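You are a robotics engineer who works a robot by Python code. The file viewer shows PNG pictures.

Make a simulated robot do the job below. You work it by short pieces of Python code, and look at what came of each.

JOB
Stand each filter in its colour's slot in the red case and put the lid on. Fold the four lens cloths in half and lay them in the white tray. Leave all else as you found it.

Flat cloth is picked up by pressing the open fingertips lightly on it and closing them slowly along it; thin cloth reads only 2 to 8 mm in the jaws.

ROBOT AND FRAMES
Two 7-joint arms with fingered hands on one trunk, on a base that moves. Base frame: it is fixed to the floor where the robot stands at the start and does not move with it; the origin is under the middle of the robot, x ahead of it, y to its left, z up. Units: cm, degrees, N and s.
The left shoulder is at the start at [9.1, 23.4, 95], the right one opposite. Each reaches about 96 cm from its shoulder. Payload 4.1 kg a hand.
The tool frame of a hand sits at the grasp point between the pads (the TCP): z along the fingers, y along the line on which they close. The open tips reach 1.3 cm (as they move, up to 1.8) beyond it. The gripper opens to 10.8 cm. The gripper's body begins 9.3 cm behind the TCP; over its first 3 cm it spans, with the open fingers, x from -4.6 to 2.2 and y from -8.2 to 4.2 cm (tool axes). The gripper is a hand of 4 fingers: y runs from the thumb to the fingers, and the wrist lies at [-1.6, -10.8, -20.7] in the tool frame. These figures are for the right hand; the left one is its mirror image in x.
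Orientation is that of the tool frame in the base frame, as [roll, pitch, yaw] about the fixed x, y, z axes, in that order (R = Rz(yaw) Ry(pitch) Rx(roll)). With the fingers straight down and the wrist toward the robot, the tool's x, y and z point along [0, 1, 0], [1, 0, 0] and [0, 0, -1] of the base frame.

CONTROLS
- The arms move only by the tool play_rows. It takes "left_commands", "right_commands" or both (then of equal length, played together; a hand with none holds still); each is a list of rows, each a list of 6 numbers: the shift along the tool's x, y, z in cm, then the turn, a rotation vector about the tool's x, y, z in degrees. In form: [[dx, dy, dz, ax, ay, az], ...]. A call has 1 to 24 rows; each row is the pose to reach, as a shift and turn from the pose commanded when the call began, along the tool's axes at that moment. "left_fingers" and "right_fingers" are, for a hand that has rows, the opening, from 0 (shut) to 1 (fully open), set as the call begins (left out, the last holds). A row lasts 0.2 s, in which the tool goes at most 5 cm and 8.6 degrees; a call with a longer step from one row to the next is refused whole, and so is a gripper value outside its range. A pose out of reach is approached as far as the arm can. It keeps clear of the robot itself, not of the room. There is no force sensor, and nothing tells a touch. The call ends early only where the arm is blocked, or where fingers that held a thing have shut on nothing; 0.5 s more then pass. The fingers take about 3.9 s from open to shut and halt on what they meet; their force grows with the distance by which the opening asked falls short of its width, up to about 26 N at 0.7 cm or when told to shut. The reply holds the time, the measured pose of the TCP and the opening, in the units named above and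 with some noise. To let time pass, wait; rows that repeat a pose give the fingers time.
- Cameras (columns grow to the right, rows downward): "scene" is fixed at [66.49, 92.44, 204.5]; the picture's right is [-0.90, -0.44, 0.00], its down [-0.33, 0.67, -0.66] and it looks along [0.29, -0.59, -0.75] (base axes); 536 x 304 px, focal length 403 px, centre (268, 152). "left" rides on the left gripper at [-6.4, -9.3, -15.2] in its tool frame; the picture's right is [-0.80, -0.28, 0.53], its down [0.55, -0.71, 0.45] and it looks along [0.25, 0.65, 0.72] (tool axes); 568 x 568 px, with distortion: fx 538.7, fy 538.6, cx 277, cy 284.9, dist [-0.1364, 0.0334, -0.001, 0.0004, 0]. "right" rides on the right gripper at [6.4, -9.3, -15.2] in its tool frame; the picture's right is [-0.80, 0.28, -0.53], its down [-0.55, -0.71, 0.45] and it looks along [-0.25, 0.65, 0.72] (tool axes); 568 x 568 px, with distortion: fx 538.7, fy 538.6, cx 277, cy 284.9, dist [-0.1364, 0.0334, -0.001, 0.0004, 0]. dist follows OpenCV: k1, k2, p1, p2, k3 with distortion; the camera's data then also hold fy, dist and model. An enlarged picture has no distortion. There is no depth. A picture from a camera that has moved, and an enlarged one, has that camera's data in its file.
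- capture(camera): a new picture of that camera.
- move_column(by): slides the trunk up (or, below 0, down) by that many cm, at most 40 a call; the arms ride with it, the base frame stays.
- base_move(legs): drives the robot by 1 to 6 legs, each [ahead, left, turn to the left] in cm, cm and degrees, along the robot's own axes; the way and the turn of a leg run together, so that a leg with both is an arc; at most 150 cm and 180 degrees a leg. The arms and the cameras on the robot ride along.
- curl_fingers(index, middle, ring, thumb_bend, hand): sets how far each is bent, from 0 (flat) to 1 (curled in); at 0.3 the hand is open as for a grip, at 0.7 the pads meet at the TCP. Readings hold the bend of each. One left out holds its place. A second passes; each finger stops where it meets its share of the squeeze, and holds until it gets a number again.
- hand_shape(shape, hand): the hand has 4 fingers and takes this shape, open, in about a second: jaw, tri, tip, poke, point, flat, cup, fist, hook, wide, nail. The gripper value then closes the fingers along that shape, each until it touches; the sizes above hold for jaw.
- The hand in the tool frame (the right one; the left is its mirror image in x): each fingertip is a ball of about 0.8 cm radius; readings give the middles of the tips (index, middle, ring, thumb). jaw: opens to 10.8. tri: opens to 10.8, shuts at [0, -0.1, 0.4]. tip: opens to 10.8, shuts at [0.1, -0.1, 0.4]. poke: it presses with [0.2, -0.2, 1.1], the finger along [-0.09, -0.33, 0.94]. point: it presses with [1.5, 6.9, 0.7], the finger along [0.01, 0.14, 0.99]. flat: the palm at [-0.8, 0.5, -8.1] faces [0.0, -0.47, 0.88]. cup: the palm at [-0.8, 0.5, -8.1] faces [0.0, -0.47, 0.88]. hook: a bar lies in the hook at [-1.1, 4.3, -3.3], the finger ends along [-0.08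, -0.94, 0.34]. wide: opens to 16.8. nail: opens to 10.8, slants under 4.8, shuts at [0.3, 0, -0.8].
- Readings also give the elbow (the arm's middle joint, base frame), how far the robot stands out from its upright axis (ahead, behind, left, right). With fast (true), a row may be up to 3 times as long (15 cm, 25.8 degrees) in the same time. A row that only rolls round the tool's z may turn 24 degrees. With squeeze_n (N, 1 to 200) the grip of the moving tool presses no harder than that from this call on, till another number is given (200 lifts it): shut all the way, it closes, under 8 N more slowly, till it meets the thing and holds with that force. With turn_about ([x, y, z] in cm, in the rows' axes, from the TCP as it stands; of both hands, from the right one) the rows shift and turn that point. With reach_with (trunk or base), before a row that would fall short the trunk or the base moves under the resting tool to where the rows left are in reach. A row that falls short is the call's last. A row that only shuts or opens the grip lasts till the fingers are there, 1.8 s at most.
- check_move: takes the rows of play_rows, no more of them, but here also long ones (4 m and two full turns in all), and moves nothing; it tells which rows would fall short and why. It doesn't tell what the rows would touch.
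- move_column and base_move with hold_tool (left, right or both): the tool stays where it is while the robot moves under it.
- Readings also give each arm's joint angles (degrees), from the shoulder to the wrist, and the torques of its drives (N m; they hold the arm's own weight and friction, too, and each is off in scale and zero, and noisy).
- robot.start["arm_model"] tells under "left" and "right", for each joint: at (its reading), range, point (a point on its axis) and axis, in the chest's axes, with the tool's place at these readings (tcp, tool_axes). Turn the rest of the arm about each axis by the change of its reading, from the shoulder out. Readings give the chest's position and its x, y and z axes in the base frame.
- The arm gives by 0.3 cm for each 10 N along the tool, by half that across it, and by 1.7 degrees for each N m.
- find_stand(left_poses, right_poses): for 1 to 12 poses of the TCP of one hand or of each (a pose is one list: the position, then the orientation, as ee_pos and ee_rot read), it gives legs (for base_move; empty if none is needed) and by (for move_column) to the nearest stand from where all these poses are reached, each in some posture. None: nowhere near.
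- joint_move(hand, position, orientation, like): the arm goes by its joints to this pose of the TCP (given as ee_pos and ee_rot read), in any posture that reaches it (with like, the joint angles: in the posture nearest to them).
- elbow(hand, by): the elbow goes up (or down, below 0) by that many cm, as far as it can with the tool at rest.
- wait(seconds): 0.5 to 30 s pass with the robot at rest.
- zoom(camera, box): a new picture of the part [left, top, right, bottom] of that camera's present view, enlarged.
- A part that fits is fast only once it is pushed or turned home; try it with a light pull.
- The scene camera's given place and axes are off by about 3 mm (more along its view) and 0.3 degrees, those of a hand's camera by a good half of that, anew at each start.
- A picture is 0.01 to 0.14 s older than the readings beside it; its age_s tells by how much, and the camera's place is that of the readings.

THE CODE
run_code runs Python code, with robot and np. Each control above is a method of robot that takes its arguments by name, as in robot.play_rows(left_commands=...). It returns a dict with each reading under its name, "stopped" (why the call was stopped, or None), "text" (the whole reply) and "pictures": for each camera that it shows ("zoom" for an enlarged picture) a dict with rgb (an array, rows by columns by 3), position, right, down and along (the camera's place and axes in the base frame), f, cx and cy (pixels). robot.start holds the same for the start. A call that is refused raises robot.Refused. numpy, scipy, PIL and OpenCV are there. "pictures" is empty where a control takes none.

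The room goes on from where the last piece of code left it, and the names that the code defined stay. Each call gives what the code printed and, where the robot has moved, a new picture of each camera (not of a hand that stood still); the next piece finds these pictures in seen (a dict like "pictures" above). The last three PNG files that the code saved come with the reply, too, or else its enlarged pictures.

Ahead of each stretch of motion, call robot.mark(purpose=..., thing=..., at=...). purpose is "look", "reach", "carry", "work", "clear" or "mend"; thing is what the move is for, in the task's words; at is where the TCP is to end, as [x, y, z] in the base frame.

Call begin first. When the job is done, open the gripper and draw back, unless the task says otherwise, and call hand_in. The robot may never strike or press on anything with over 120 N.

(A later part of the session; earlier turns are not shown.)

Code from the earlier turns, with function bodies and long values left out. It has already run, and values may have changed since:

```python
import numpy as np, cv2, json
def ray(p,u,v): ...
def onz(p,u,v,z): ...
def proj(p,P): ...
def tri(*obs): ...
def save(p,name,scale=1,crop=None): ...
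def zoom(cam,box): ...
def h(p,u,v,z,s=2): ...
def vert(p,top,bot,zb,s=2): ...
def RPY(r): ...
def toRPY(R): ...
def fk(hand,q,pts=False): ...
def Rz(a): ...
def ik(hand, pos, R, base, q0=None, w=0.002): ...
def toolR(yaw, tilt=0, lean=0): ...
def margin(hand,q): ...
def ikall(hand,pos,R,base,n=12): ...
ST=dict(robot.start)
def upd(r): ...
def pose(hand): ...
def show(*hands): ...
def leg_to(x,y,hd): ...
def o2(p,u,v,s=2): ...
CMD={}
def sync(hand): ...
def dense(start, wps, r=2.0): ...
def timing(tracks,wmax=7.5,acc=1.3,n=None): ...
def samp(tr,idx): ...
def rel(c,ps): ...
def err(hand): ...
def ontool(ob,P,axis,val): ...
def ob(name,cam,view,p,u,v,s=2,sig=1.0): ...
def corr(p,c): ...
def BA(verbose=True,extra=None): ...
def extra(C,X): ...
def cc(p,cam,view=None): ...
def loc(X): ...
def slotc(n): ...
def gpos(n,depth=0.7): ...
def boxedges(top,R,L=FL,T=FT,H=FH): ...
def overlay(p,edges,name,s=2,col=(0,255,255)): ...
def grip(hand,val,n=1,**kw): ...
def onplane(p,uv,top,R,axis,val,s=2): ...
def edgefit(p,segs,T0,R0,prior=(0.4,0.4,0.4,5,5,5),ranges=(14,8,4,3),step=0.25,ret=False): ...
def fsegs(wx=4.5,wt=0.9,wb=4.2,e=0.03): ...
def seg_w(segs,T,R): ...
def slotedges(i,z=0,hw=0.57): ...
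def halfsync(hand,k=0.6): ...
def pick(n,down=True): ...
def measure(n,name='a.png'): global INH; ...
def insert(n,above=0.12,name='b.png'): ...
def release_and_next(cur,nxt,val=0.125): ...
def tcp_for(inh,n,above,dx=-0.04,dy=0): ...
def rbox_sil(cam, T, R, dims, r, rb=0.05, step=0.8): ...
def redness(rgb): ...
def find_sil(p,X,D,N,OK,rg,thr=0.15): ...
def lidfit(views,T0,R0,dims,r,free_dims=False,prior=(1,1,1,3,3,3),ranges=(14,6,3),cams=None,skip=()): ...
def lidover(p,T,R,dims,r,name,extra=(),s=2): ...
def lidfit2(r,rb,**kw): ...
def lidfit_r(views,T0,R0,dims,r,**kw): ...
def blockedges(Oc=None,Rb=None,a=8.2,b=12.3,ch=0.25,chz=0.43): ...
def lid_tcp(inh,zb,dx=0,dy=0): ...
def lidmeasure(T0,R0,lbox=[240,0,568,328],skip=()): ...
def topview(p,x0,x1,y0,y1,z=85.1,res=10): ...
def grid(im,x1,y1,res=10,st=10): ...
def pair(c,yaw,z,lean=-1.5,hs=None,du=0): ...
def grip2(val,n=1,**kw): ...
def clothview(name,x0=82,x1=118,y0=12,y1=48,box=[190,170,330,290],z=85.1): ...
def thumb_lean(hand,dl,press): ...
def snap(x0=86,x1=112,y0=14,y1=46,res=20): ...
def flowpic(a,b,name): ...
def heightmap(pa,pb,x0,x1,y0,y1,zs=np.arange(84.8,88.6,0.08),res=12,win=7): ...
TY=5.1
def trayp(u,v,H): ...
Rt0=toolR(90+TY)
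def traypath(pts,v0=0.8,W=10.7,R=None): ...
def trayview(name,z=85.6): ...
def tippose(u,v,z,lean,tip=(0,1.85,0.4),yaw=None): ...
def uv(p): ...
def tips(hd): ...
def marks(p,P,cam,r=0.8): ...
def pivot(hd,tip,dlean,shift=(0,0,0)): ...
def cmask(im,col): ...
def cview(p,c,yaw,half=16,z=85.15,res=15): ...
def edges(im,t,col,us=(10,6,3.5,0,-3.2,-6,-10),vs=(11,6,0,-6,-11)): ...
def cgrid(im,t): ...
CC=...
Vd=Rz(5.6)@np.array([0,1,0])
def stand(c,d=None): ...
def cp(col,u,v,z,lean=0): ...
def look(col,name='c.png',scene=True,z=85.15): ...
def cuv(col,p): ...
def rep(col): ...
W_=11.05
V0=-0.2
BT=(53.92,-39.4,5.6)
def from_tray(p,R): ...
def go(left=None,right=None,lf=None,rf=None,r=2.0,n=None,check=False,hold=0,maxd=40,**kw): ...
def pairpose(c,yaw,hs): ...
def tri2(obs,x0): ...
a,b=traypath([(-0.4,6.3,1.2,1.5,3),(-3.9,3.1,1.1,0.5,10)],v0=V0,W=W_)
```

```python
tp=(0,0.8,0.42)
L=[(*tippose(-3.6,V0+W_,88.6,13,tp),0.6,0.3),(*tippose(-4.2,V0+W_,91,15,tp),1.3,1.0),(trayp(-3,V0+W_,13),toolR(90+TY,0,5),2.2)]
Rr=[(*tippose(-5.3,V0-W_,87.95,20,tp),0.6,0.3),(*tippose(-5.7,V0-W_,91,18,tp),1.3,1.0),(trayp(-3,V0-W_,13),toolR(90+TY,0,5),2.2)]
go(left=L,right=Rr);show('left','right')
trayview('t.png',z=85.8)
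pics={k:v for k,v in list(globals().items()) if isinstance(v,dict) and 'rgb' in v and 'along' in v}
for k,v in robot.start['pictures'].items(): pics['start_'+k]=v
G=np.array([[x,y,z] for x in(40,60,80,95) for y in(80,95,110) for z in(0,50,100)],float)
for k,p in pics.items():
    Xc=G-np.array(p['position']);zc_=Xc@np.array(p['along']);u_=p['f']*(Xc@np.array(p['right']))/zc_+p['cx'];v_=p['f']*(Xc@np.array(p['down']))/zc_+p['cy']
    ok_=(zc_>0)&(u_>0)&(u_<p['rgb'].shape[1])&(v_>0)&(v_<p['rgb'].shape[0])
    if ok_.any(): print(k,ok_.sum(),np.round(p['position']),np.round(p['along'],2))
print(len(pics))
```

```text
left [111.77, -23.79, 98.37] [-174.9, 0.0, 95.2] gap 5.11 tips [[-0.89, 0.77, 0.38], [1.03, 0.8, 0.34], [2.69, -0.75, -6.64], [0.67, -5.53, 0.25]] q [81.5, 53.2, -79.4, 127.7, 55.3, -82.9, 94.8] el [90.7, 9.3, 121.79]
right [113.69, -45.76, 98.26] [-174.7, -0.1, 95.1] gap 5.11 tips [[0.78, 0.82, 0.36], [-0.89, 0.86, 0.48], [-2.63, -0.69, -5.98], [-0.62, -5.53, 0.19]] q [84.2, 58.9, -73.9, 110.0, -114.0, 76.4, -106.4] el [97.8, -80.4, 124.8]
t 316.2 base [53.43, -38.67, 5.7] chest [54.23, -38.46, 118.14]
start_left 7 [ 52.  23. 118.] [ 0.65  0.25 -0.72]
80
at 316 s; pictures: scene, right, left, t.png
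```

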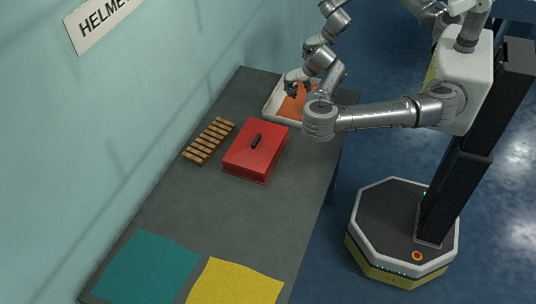

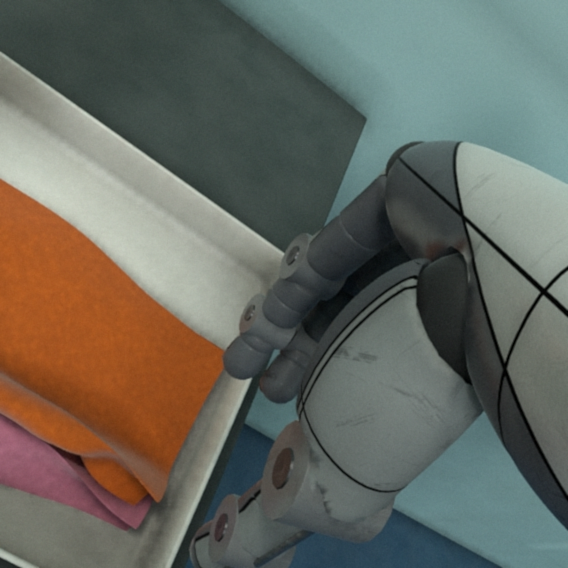

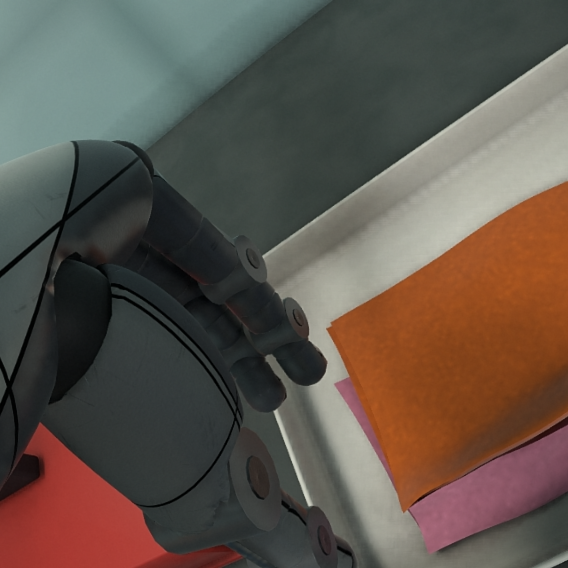

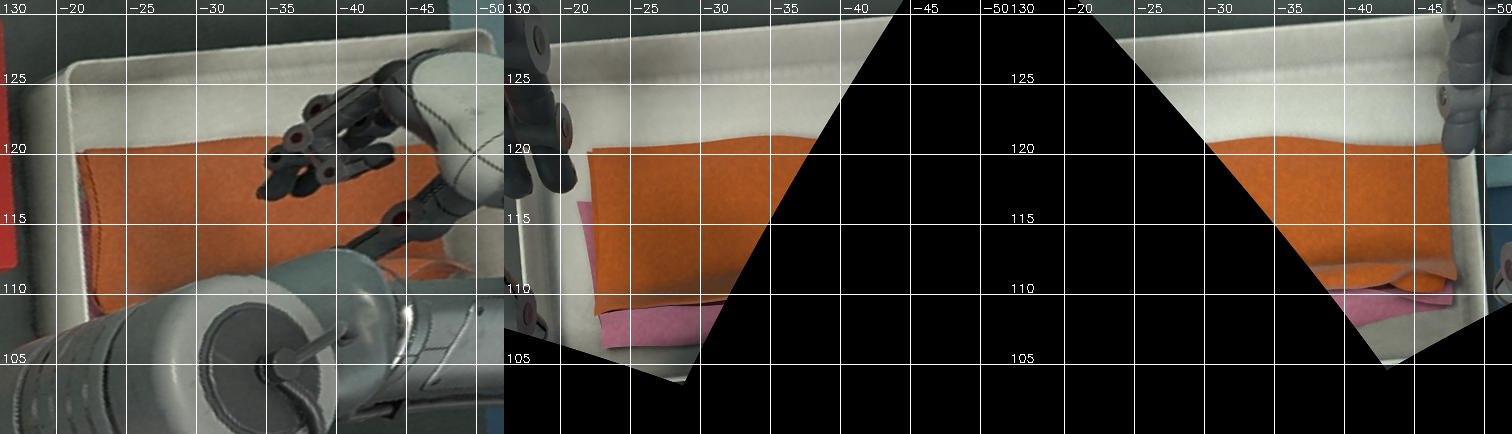

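```python
p=pics['start_left'];im=np.ascontiguousarray(p['rgb']).copy();q=cc(p,'left')
for g in [(x,y,0) for x in(60,80,100,120) for y in(60,80,100,120)]+[(80,78,85),(95,78,85),(80,60,85)]:
    t=proj(q,np.array([g],float))[0]
    if 0<t[0]<568 and 0<t[1]<568: cv2.circle(im,(int(t[0]),int(t[1])),2,(255,0,0),-1);cv2.putText(im,'%d,%d,%d'%g,(int(t[0])+3,int(t[1])),0,0.33,(255,255,255))
save(im,'a.png',1.7)
print(p['position'],p['right'],p['down'],p['along'])
```

```text
[ 51.65  22.56 118.23] [-0.29 -0.8  -0.53] [-0.71  0.55 -0.45] [ 0.65  0.25 -0.72]
at 316 s; pictures: a.png
```

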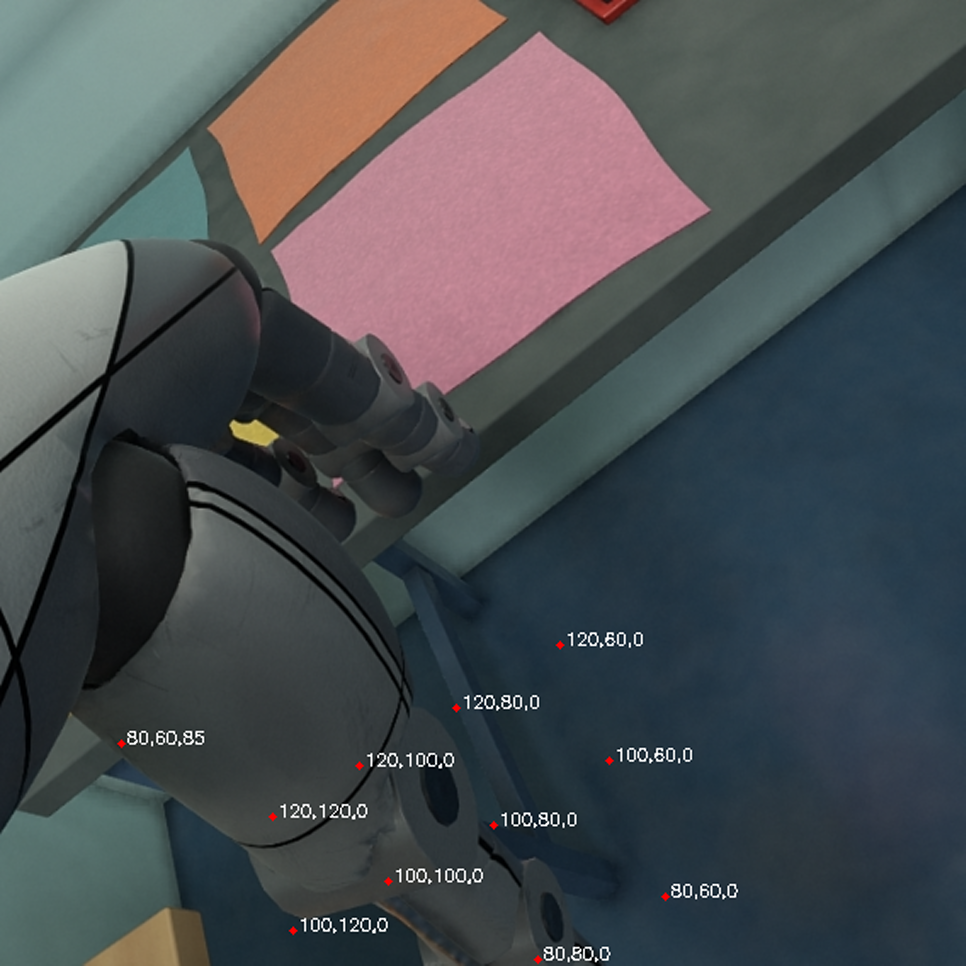

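```python
for px in((165,800),(185,905)): print('wall foot',onz(q,px[0]/1.7,px[1]/1.7,0).round(0))
for px in((168,908),(200,912),(85,964),(207,964),(170,964)):
    print(px,[onz(q,px[0]/1.7,px[1]/1.7,z).round(0).tolist() for z in(0,30,45,60,75,90)])
print('table corner',onz(q,20/1.7,810/1.7,85).round(0),onz(q,40/1.7,815/1.7,81).round(0))
save(p,'a.png',5,crop=[0,440,170,568])
```

```text
wall foot [135. 145.   0.]
wall foot [113. 143.   0.]
(168, 908) [[114.0, 147.0, 0.0], [99.0, 116.0, 30.0], [91.0, 100.0, 45.0], [83.0, 84.0, 60.0], [75.0, 68.0, 75.0], [67.0, 52.0, 90.0]]
(200, 912) [[111.0, 140.0, 0.0], [96.0, 110.0, 30.0], [88.0, 95.0, 45.0], [81.0, 80.0, 60.0], [73.0, 65.0, 75.0], [66.0, 50.0, 90.0]]
(85, 964) [[113.0, 171.0, 0.0], [97.0, 133.0, 30.0], [89.0, 114.0, 45.0], [82.0, 96.0, 60.0], [74.0, 77.0, 75.0], [66.0, 58.0, 90.0]]
(207, 964) [[102.0, 139.0, 0.0], [89.0, 110.0, 30.0], [83.0, 95.0, 45.0], [76.0, 80.0, 60.0], [70.0, 65.0, 75.0], [64.0, 50.0, 90.0]]
(170, 964) [[105.0, 148.0, -0.0], [91.0, 116.0, 30.0], [85.0, 100.0, 45.0], [78.0, 84.0, 60.0], [71.0, 68.0, 75.0], [64.0, 52.0, 90.0]]
table corner [80. 70. 85.] [82. 73. 81.]
at 316 s; pictures: a.png
```

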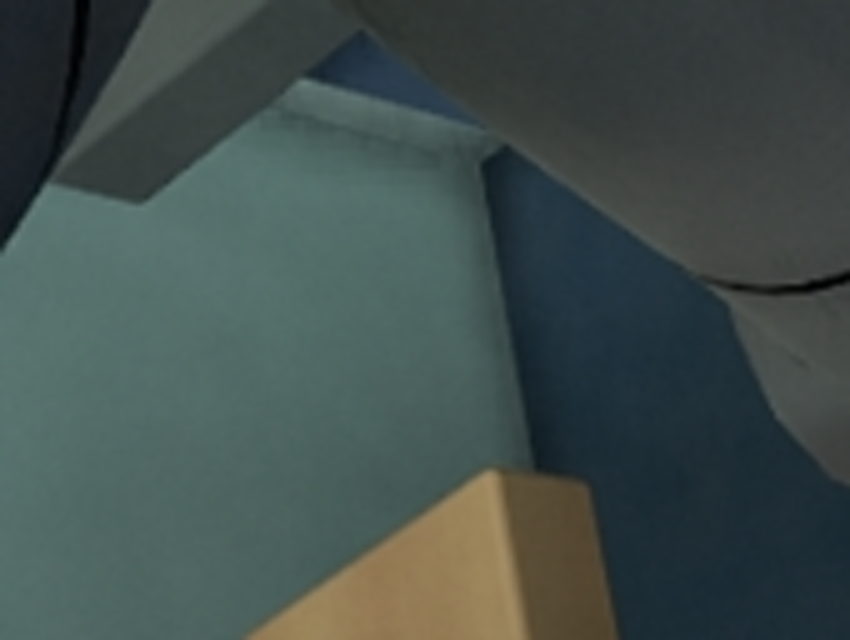

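```python
for z in(15,30,45,60,75):
    a_=onz(q,498/5-0.4,440+468/5-0.4,z);o_,d_=ray(q,588/5-0.4,440+483/5-0.4);s_=np.hypot(*(a_-o_)[:2])/np.hypot(*d_[:2]);print(z,a_.round(0),'thickness',round(z-(o_+s_*d_)[2],1))
st0=stand(CC['yellow'][0]);S2=tuple(np.r_[np.array(st0[:2])-19*Vd[:2],5.6]);print(S2)
for c_ in('yellow','teal'):
    for hd,s in(('left',1),('right',-1)):
        q_=ST[hd+'_joint angles']
        for z in(97,86,107):
            q_,e,el=ik(hd,*cp(c_,2.5,s*11,z),(*S2,118.1),q_);print(c_,hd,z,q_.round(0),round(e,2),el.round(0))
```

```text
15 [107. 131.  15.] thickness 6.5
30 [ 99. 115.  30.] thickness 5.6
45 [ 91. 100.  45.] thickness 4.6
60 [83. 84. 60.] thickness 3.7
75 [75. 68. 75.] thickness 2.7
(np.float64(46.77587906557274), np.float64(33.43534220525638), np.float64(5.6))
yellow left 97 [ 69.  87. -82. 138.  44. -61.  82.] 0.0 [ 65.  94. 125.]
yellow left 86 [ 56.  79. -85. 131.  26. -57.  89.] 0.0 [ 67.  94. 118.]
yellow left 107 [ 78.  91. -73. 139.  64. -67.  74.] 0.0 [ 64.  94. 129.]
yellow right 97 [  92.   27.  -76.  101. -123.   89.  -86.] 0.0 [ 96.  12. 123.]
yellow right 86 [  83.   23.  -83.   98. -133.   84.  -82.] 0.0 [ 96.  13. 116.]
yellow right 107 [  98.   30.  -69.   99. -114.   93.  -92.] 0.0 [ 96.  11. 129.]
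teal left 97 [ 77.  53. -77.  74.  68. -52.  42.] 0.0 [ 84.  81. 119.]
teal left 86 [ 69.  47. -79.  68.  61. -44.  45.] 0.0 [ 84.  80. 113.]
teal left 107 [ 84.  54. -73.  73.  74. -61.  37.] 0.0 [ 84.  81. 124.]
teal right 97 [  92.    9.  -70.   27. -118.   63. -135.] 0.0 [ 95.  24. 120.]
teal right 86 [  85.    2.  -71.   16. -121.   53. -137.] 0.0 [ 93.  26. 114.]
teal right 107 [  99.   10.  -66.   24. -115.   69. -140.] 0.0 [ 94.  24. 125.]
at 316 s; pictures: none, as the robot has not moved
```

```python
SY=(45.0,30.0,18.0);STl=(48.5,33.0,19.0)
for c_,S_ in(('yellow',SY),('teal',STl)):
    for hd,s in(('left',1),('right',-1)):
        q_=ST[hd+'_joint angles']
        for z in(97,86,107):
            q_,e,el=ik(hd,*cp(c_,2.5,s*11,z),(*S_,118.1),q_);print(c_,hd,z,q_.round(0),round(e,2),el.round(0))
print(leg_to(*SY))
```

```text
yellow left 97 [ 74.  69. -80. 124.  50. -60.  71.] 0.0 [ 61.  90. 122.]
yellow left 86 [ 63.  63. -83. 118.  35. -55.  75.] 0.0 [ 62.  90. 115.]
yellow left 107 [ 82.  72. -73. 125.  65. -67.  65.] 0.0 [ 61.  90. 127.]
yellow right 97 [  89.   37.  -76.  104. -122.   91.  -82.] 0.0 [ 99.  13. 123.]
yellow right 86 [  81.   33.  -82.  101. -133.   86.  -78.] 0.0 [ 99.  14. 117.]
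yellow right 107 [  96.   40.  -70.  102. -114.   96.  -88.] 0.0 [ 98.  12. 129.]
teal left 97 [ 83.  31. -76.  58.  71. -53.  33.] 0.0 [ 83.  77. 118.]
teal left 86 [ 76.  26. -79.  51.  67. -44.  33.] 0.0 [ 83.  75. 112.]
teal left 107 [ 90.  33. -73.  57.  77. -60.  29.] 0.0 [ 83.  77. 124.]
teal right 97 [  86.   35.  -75.   59. -120.   70. -117.] 0.0 [103.  18. 121.]
teal right 86 [  79.   30.  -78.   54. -125.   63. -113.] 0.0 [103.  19. 116.]
teal right 107 [  93.   37.  -72.   57. -115.   77. -122.] 0.0 [102.  18. 126.]
[5.862303958641394, 69.0701999748253, 12.3]
at 316 s; pictures: none, as the robot has not moved
```

```python
col='yellow'
robot.mark(purpose='reach',thing='yellow lens cloth',at=[float(x) for x in cp(col,2.5,-11,86.1)[0]])
r=upd(robot.base_move(legs=[leg_to(*SY)]));print(r['stopped'])
sync('left');sync('right');show('left','right');print(cuv(col,CMD['left'][0]),cuv(col,CMD['right'][0]))
look(col)
```

```text
None
left [99.37, 55.59, 98.31] [-174.9, -0.1, 107.1] gap 5.11 tips [[-0.89, 0.77, 0.38], [1.03, 0.8, 0.34], [2.69, -0.75, -6.64], [0.67, -5.53, 0.25]] q [81.4, 53.2, -79.4, 127.7, 55.2, -82.9, 94.8] el [71.9, 83.7, 121.7]
right [105.79, 34.48, 98.24] [-175.1, -0.2, 107.0] gap 5.11 tips [[0.78, 0.82, 0.36], [-0.89, 0.86, 0.48], [-2.63, -0.69, -5.98], [-0.62, -5.53, 0.19]] q [84.2, 59.0, -73.9, 110.4, -114.4, 76.3, -106.1] el [97.4, -2.7, 124.8]
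t 320.1 base [45.12, 28.85, 17.9] chest [46.1, 29.32, 118.14]
[ 1.7  -2.07 13.31] [  6.25 -23.65  13.24]
scene {'u10': (3.4, -4.0), 'u6': (1.87, -4.6), 'u3.5': (0.93, -7.47), 'u0': (-0.4, -12.8), 'u-3.2': (-1.6, -12.4), 'u-6': (-2.67, -4.53), 'v0': (13.0, 1.0), 'v-6': (5.2, -5.67), 'v-11': (0.2, -4.53)}
left {'u10': (2.47, -12.2), 'u6': (8.2, -12.47), 'u3.5': (6.53, -11.4), 'u0': (5.07, -10.07), 'u-3.2': (2.33, -8.87), 'v6': (6.13, 1.0), 'v0': (13.0, -4.33), 'v-6': (12.4, -5.53), 'v-11': (12.4, 2.33)}
right {'u10': (-8.87, -12.27), 'v-11': (12.33, 8.0)}
at 320 s; pictures: scene, right, left, c.png
```

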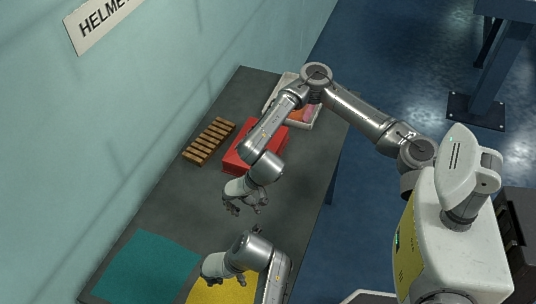

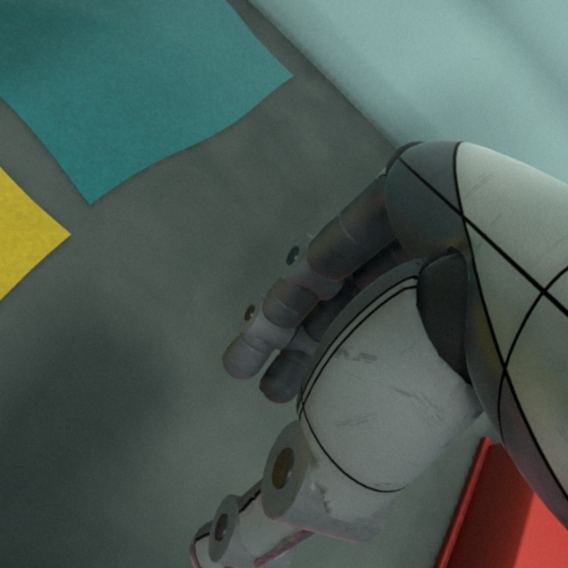

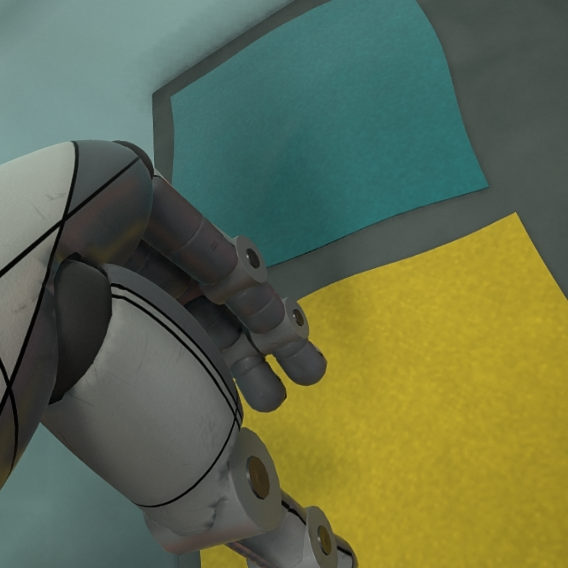

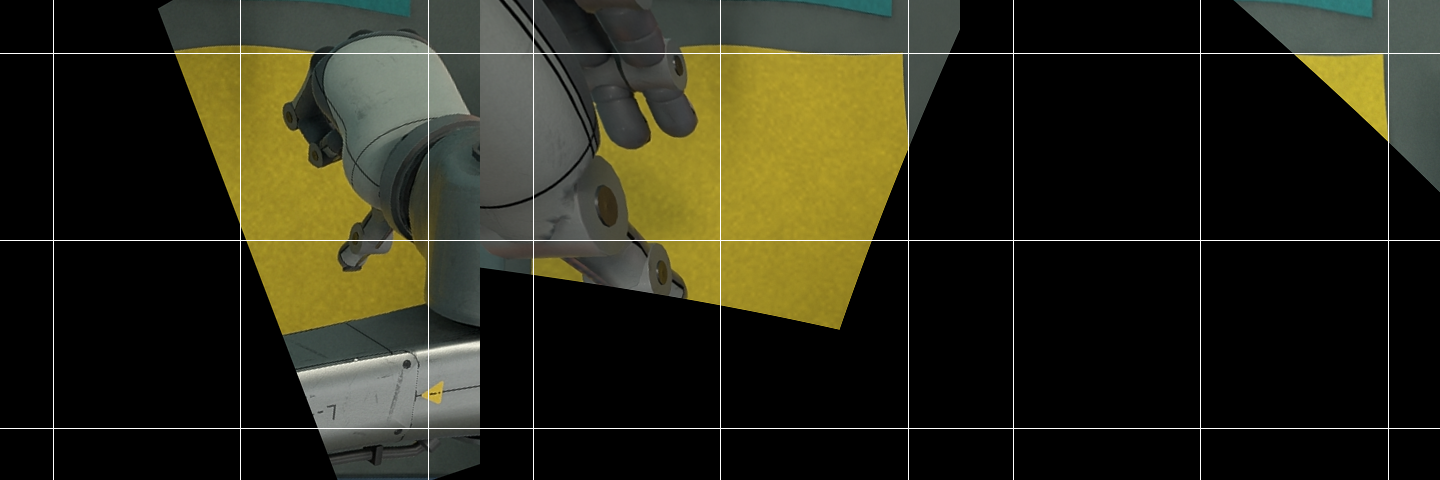

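```python
L=[(*cp(col,2.0,8.5,94,0),2.2,3.0),(*cp(col,2.35,11.0,89.5,-1.2),1.6)]
Rr=[(*cp(col,3.2,-13.4,94,0),2.2,3.0),(*cp(col,2.35,-11.0,89.5,-1.6),1.6)]
rr=go(left=L,right=Rr,check=True)
assert 'every row is in reach' in rr['text']
go(left=L,right=Rr);show('left','right');rep(col)
look(col)
```

```text
separation 21.92 22.05
11 rows; every row is in reach
left fingertips at the last pose, as now bent (base frame): [[99.7, 67.9, 89.1], [99.6, 69.8, 89.1], [97.7, 71.4, 96.0], [93.2, 68.9, 89.0]]
right fingertips at the last pose, as now bent (base frame): [[101.5, 47.7, 89.1], [101.7, 46.0, 89.0], [100.2, 44.1, 95.5], [95.3, 45.6, 89.1]]
left [98.83, 68.8, 89.46] [178.9, 0.1, 94.9] gap 5.11 tips [[-0.89, 0.77, 0.38], [1.03, 0.8, 0.34], [2.69, -0.75, -6.64], [0.67, -5.53, 0.25]] q [64.2, 67.9, -81.8, 123.0, 36.7, -56.4, 75.0] el [60.9, 90.1, 117.0]
right [100.77, 46.86, 89.47] [178.5, 0.0, 94.8] gap 5.11 tips [[0.78, 0.82, 0.36], [-0.89, 0.86, 0.48], [-2.63, -0.69, -5.98], [-0.62, -5.53, 0.19]] q [83.7, 32.7, -80.3, 104.0, -131.3, 90.2, -76.7] el [99.6, 13.6, 118.9]
t 323.1 base [45.12, 28.83, 17.9] chest [46.03, 29.55, 118.34]
left err [-0.05  0.14 -0.04] [-0.1  0.1 -0.1] bend [0.7, 0.7, 0.99, 0.34] gap 5.11 [[3.09, 10.25, 4.1], [3.12, 12.17, 4.13], [-3.21, 11.82, 4.1]]
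right err [-0.03  0.11 -0.03] [-0.   0.1 -0.2] bend [0.7, 0.69, 0.95, 0.37] gap 5.11 [[3.16, -10.11, 4.13], [3.2, -11.78, 4.01], [-3.2, -11.49, 4.14]]
scene {'u10': (3.4, -12.07), 'u6': (1.87, -11.0), 'u3.5': (0.93, -12.73), 'u0': (-0.4, -12.8), 'u-3.2': (-3.47, -11.13), 'u-6': (-2.67, -12.2), 'u-10': (-4.2, -12.13), 'v0': (13.0, 1.0), 'v-6': (12.47, -12.13), 'v-11': (12.4, -12.6)}
left {'u10': (11.67, -4.4), 'u6': (10.8, -1.47), 'u3.5': (12.2, 0.33), 'u0': (12.47, 2.67), 'u-3.2': (11.93, 4.73), 'v11': (12.13, -3.53), 'v6': (12.4, -5.27), 'v0': (12.93, 3.87), 'v-6': (12.4, 12.13)}
right {'u10': (3.87, -11.4), 'u6': (1.07, -12.73), 'u3.5': (-0.67, -12.93), 'u0': (-2.93, -13.0), 'u-3.2': (-4.93, -12.53), 'v0': (12.93, 4.4), 'v-6': (12.4, -5.0), 'v-11': (12.33, -3.87)}
at 323 s; pictures: scene, right, left, c.png
```

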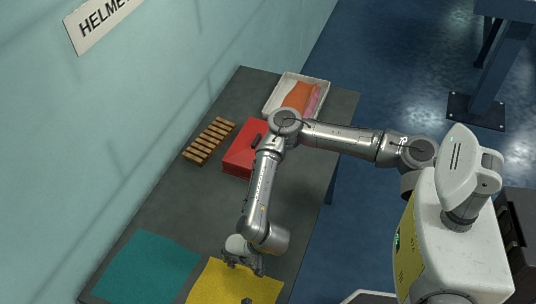

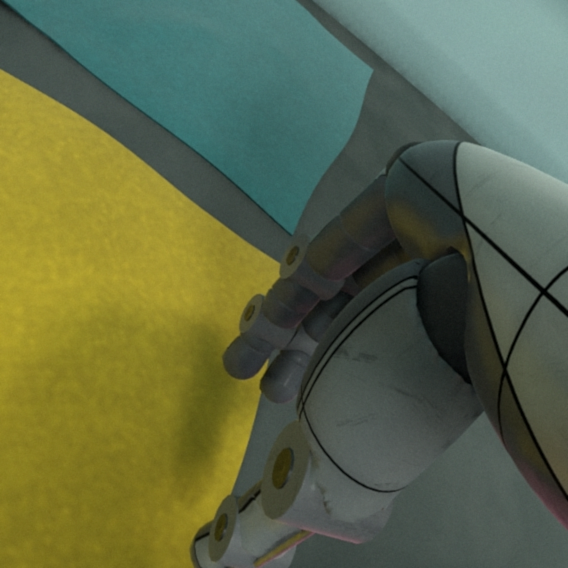

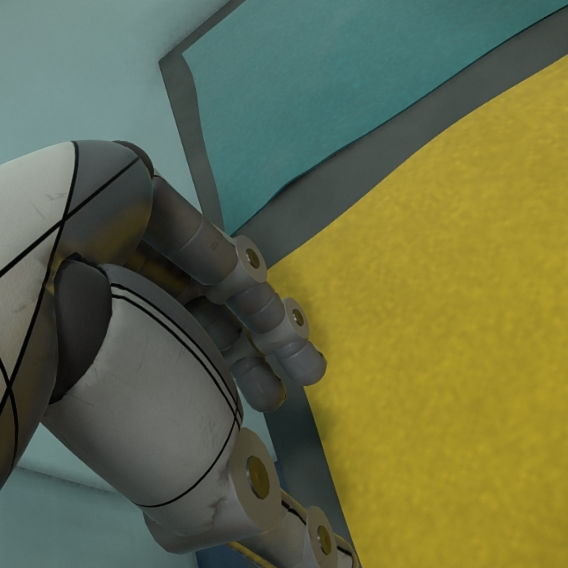

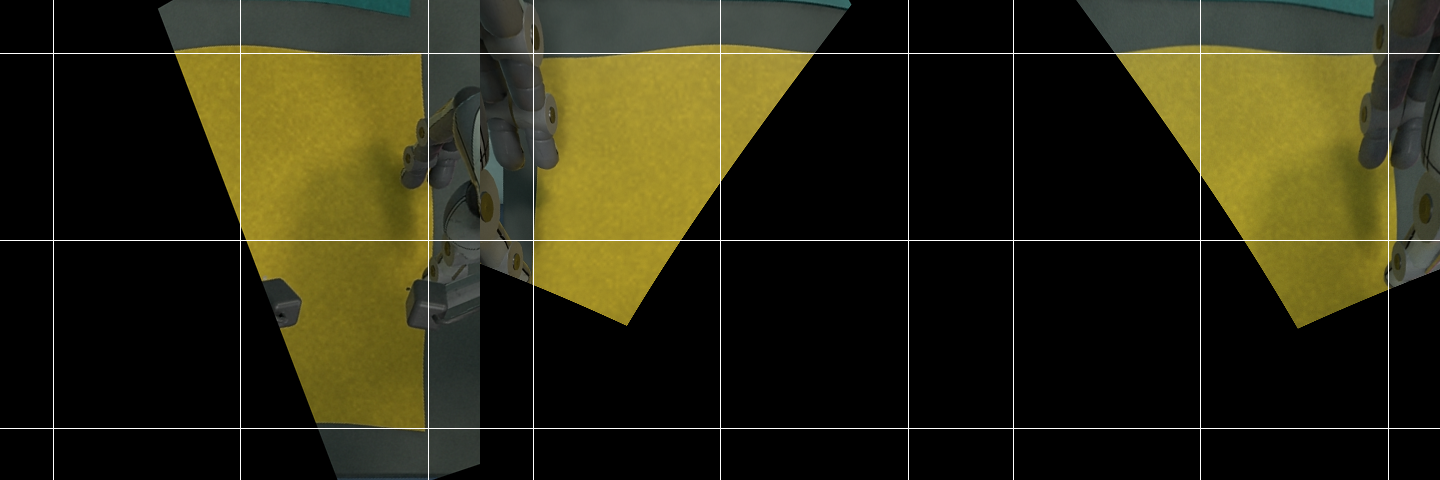

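```python
PU=(2.2,10.8,2.3,-11.3)
L=[(*cp(col,PU[0],PU[1],86.9,-1.55),1.2,0.2),(*cp(col,PU[0],PU[1],86.08,-1.55),0.35)]
Rr=[(*cp(col,PU[2],PU[3],86.95,-1.6),1.2,0.2),(*cp(col,PU[2],PU[3],86.09,-1.6),0.35)]
go(left=L,right=Rr,squeeze_n=26);rep(col)
for hd in('left','right'): upd(robot.curl_fingers(thumb_bend=0.52,hand=hd))
rep(col)
look(col)
```

```text
left err [-0.    0.04  0.23] [ 0.1 -0.  -0.2] bend [0.7, 0.7, 0.99, 0.34] gap 5.11 [[2.98, 9.95, 0.95], [3.02, 11.87, 0.99], [-3.32, 11.53, 0.91]]
right err [0.04 0.11 0.23] [ 0.  -0.  -0.2] bend [0.7, 0.7, 0.95, 0.37] gap 5.11 [[3.19, -10.42, 0.98], [3.16, -12.16, 0.89], [-3.31, -11.82, 0.9]]
left err [-0.1   0.05  0.24] [ 0.2  0.4 -0.2] bend [0.7, 0.7, 0.99, 0.54] gap 3.42 [[2.88, 9.97, 0.95], [2.91, 11.89, 1.0], [-1.9, 11.19, 0.92]]
right err [-0.12  0.08  0.3 ] [-0.   0.4 -0.1] bend [0.7, 0.69, 0.95, 0.52] gap 3.31 [[3.02, -10.44, 1.05], [3.11, -12.13, 0.91], [-1.67, -11.68, 0.98]]
scene {'u10': (3.4, -12.13), 'u6': (1.87, -10.73), 'u3.5': (0.93, -9.8), 'u0': (-0.4, -12.53), 'u-3.2': (-1.6, -12.2), 'u-6': (-3.0, -10.07), 'u-10': (-4.2, -12.13), 'v0': (12.93, 1.0), 'v-6': (12.4, -10.93), 'v-11': (12.4, -11.27)}
left {'u10': (10.33, -5.47), 'u6': (9.6, -2.47), 'u3.5': (9.53, -0.67), 'u0': (12.33, 1.8), 'u-3.2': (12.33, 3.93), 'u-6': (6.07, 5.67), 'v11': (12.0, -3.8), 'v6': (12.33, -6.0), 'v0': (12.93, 2.53), 'v-6': (12.33, 10.67)}
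right {'u10': (4.4, -10.73), 'u6': (1.47, -10.0), 'u3.5': (-0.27, -9.93), 'u0': (-2.6, -12.0), 'u-3.2': (-4.67, -12.4), 'u-6': (-6.4, -7.27), 'v0': (12.87, 3.87), 'v-6': (12.33, -5.4), 'v-11': (12.27, -4.33)}
at 326 s; pictures: scene, right, left, c.png
```

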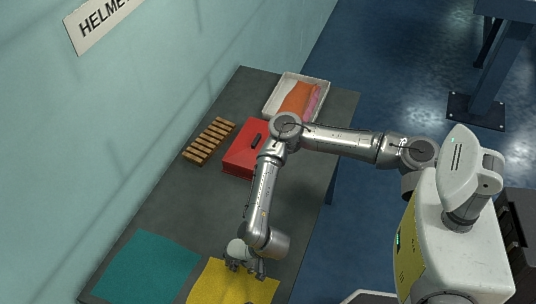

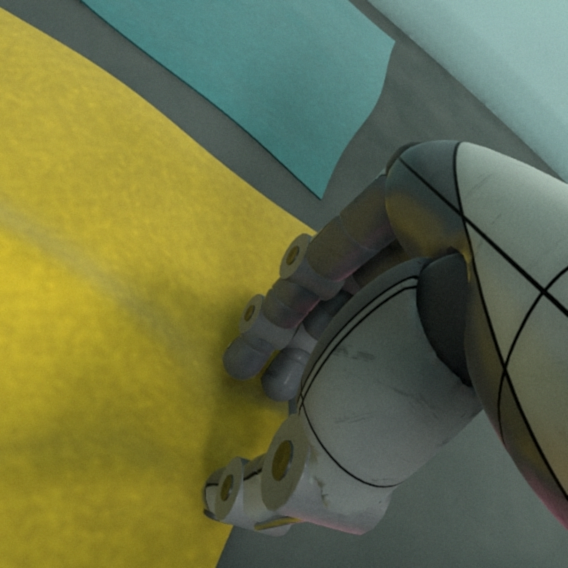

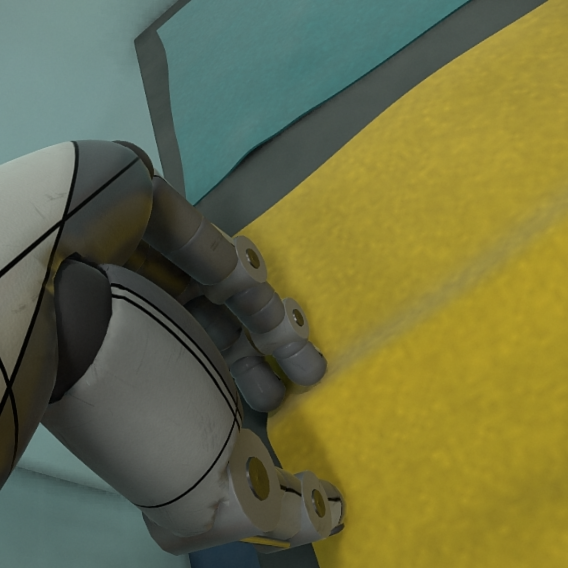

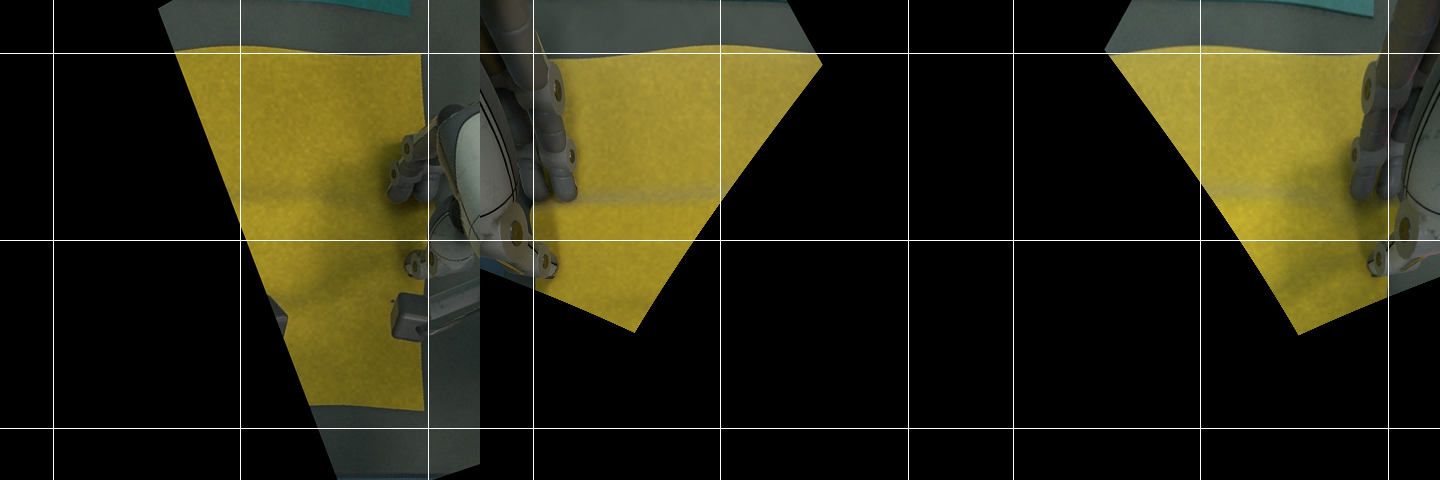

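```python
for hd in('left','right'): upd(robot.curl_fingers(thumb_bend=0.78,hand=hd))
upd(robot.wait(seconds=1.0))
rep(col)
look(col)
```

```text
left err [ 0.07 -0.06  0.33] [-0.1 -0.3 -0.2] bend [0.64, 0.68, 0.99, 0.72] gap 0.32 [[3.68, 9.72, 0.83], [3.33, 11.69, 0.99], [2.08, 10.42, 1.34]]
right err [0.   0.07 0.3 ] [ 0.  -0.1  0. ] bend [0.67, 0.67, 0.95, 0.69] gap 0.29 [[3.34, -10.22, 0.99], [3.41, -12.15, 0.88], [1.68, -11.08, 1.16]]
scene {'u10': (3.4, -12.13), 'u6': (1.87, -10.73), 'u3.5': (0.93, -9.47), 'v0': (12.87, 3.33), 'v-6': (12.27, 3.4), 'v-11': (12.2, 7.13)}
left {'u10': (10.2, -5.4), 'u6': (9.33, -2.47), 'u3.5': (10.33, -0.6), 'u0': (11.93, 1.8), 'u-3.2': (12.0, 3.93), 'v11': (1.4, -3.6), 'v6': (12.2, -5.8), 'v0': (12.8, 2.6), 'v-6': (12.2, 10.73)}
right {'u10': (4.27, -10.73), 'u6': (1.4, -9.93), 'u3.5': (-0.4, -11.13), 'u0': (-2.73, -11.93), 'u-3.2': (-4.73, -11.87), 'u-6': (-6.47, -7.07), 'v0': (12.73, 4.0), 'v-6': (12.2, -5.27), 'v-11': (12.07, -4.27)}
at 330 s; pictures: scene, right, left, c.png
```

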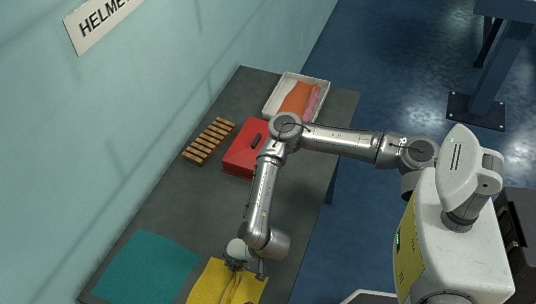

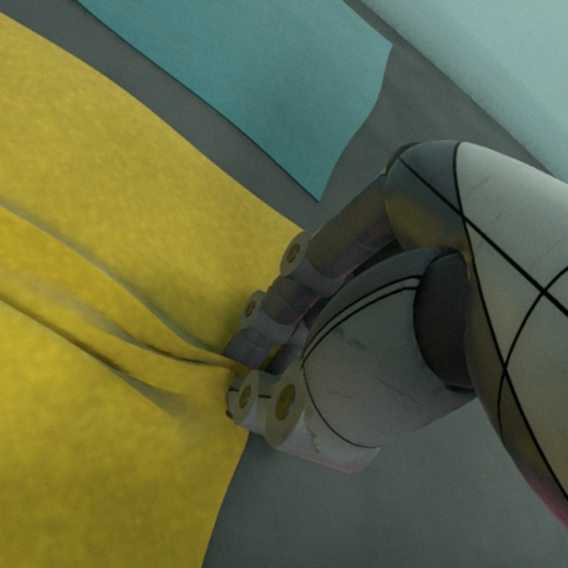

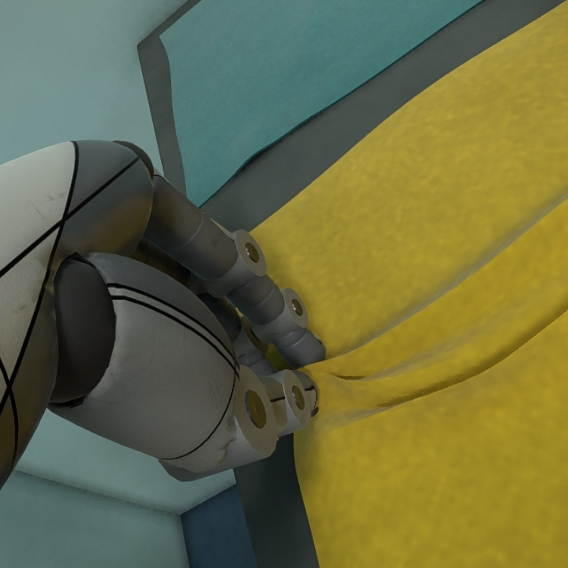

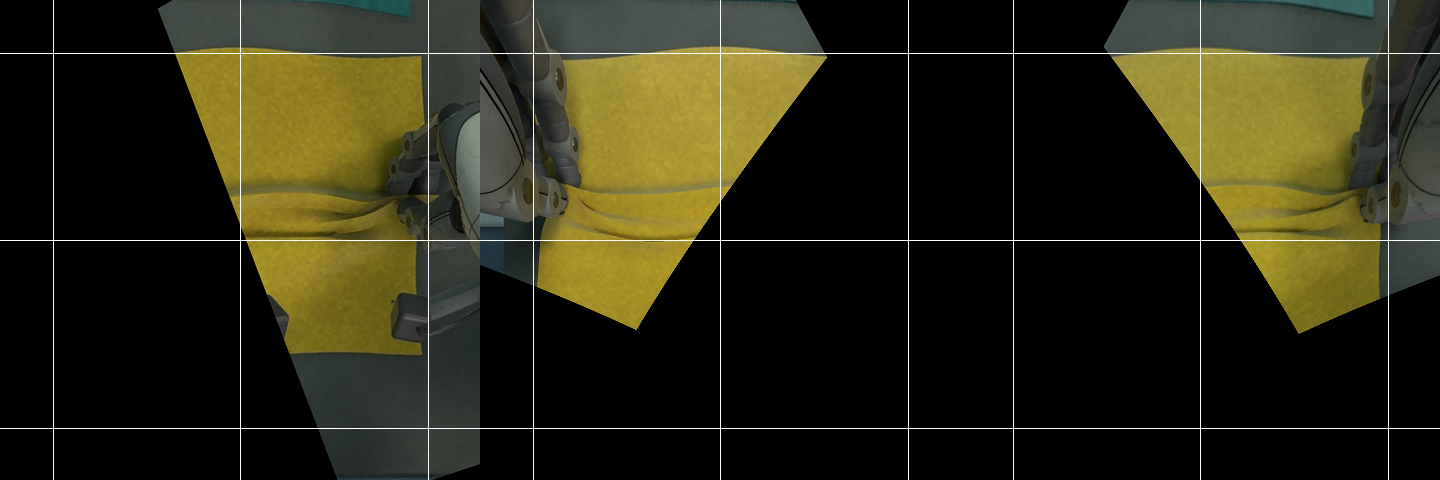

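```python
robot.mark(purpose='carry',thing='yellow lens cloth',at=[float(x) for x in trayp(-4,-11,3.8)])
def liftplan(col,PU,W):
    cl=from_tray(trayp(14.5,V0+W,21.7),Rt0);cr=from_tray(trayp(14.5,V0-W,21.7),Rt0)
    L=[(*cp(col,PU[0],PU[1],88.3,-1.0),0.6,0.3),(*cp(col,PU[0],PU[1],98.5,0),1.5,2.0),(*cl,2.2)]
    Rr=[(*cp(col,PU[2],PU[3],88.3,-1.0),0.6,0.3),(*cp(col,PU[2],PU[3],98.5,0),1.5,2.0),(*cr,2.2)]
    print(cl[0],cr[0]);return L,Rr
L,Rr=liftplan(col,PU,W_)
rr=go(left=L,right=Rr,check=True)
```

```text
[114.96  61.81 107.  ] [121.56  40.72 107.  ]
separation 21.98 22.1
23 rows; every row is in reach
left fingertips at the last pose, as now bent (base frame): [[116.5, 61.4, 106.4], [115.6, 63.1, 106.5], [113.3, 64.3, 113.6], [114.8, 61.7, 106.9]]
right fingertips at the last pose, as now bent (base frame): [[122.2, 42.0, 106.5], [122.9, 40.3, 106.5], [121.7, 38.0, 113.0], [120.9, 40.8, 106.8]]
at 330 s; pictures: scene
```

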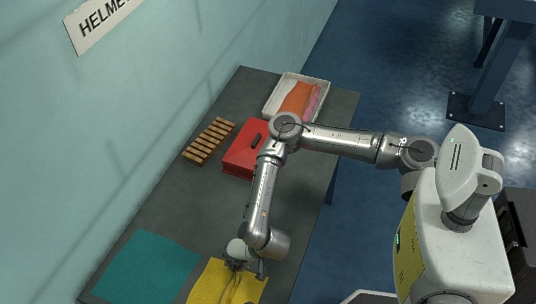

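```python
go(left=L,right=Rr);show('left','right')
save(zoom('scene',[90,150,270,290]),'s0.png',1.8)
```

```text
left [114.92, 61.91, 106.95] [179.9, 0.2, 107.2] gap 0.22 tips [[-1.01, 1.4, 0.63], [0.96, 1.05, 0.45], [2.69, -0.75, -6.64], [-0.34, -0.18, 0.0]] q [90.1, 47.7, -77.8, 96.8, 62.7, -72.8, 73.2] el [75.3, 79.8, 125.8]
right [121.54, 40.76, 106.96] [-180.0, 0.1, 107.4] gap 0.14 tips [[0.87, 1.31, 0.59], [-0.86, 1.02, 0.55], [-2.63, -0.69, -5.98], [0.19, -0.08, 0.04]] q [90.1, 48.3, -69.9, 75.5, -110.5, 72.0, -130.6] el [99.0, 4.9, 126.4]
t 335.4 base [45.12, 28.83, 17.9] chest [46.17, 29.44, 118.08]
at 336 s; pictures: scene, right, left, s0.png
```

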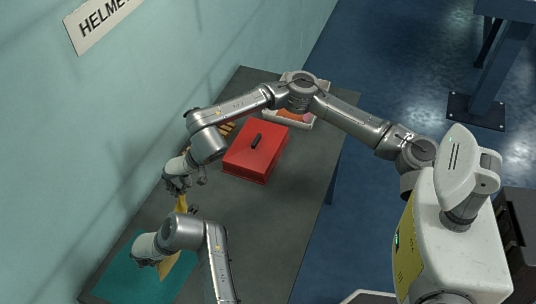

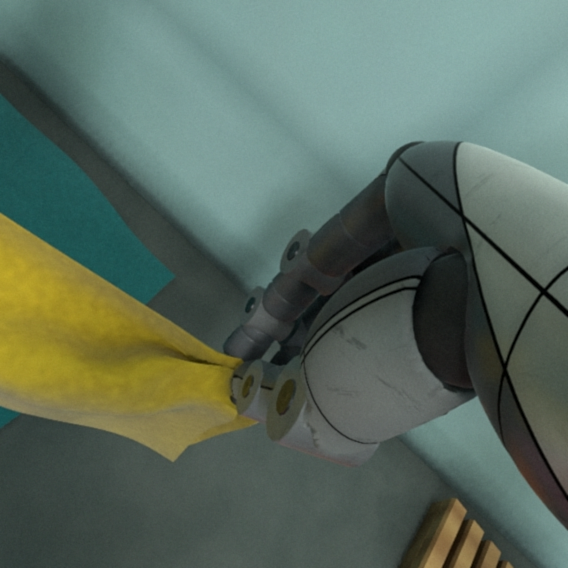

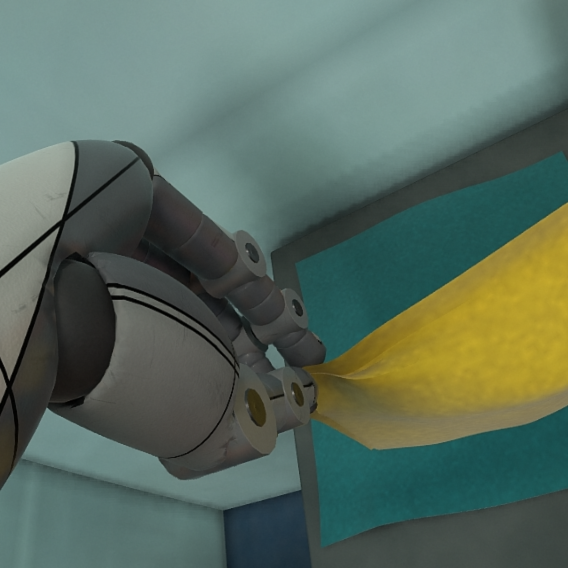

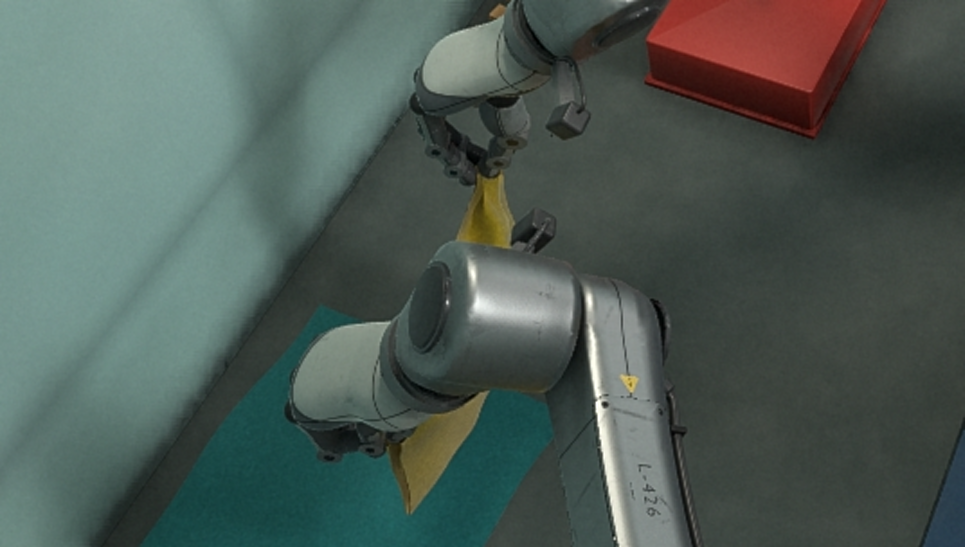

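```python
r=upd(robot.base_move(legs=[leg_to(*BT)]));print(r['stopped'])
sync('left');sync('right');show('left','right');print(uv(CMD['left'][0]),uv(CMD['right'][0]))
save(zoom('scene',[230,30,340,130]),'s0.png',2)
```

```text
None
left [129.03, -23.09, 106.9] [179.9, 0.2, 95.0] gap 0.22 tips [[-1.01, 1.4, 0.63], [0.96, 1.05, 0.45], [2.69, -0.75, -6.64], [-0.34, -0.18, 0.0]] q [90.1, 47.7, -77.8, 96.8, 62.7, -72.9, 73.2] el [94.1, 2.7, 125.8]
right [131.06, -45.14, 107.0] [180.0, 0.2, 95.1] gap 0.14 tips [[0.87, 1.31, 0.59], [-0.86, 1.02, 0.55], [-2.63, -0.69, -5.98], [0.19, -0.08, 0.04]] q [90.2, 48.2, -69.9, 75.4, -110.4, 72.0, -130.6] el [101.4, -75.5, 126.4]
t 339.9 base [54.34, -40.77, 5.6] chest [54.96, -40.25, 118.08]
[14.26  9.83 21.6 ] [ 14.32 -12.31  21.7 ]
at 340 s; pictures: scene, right, left, s0.png
```

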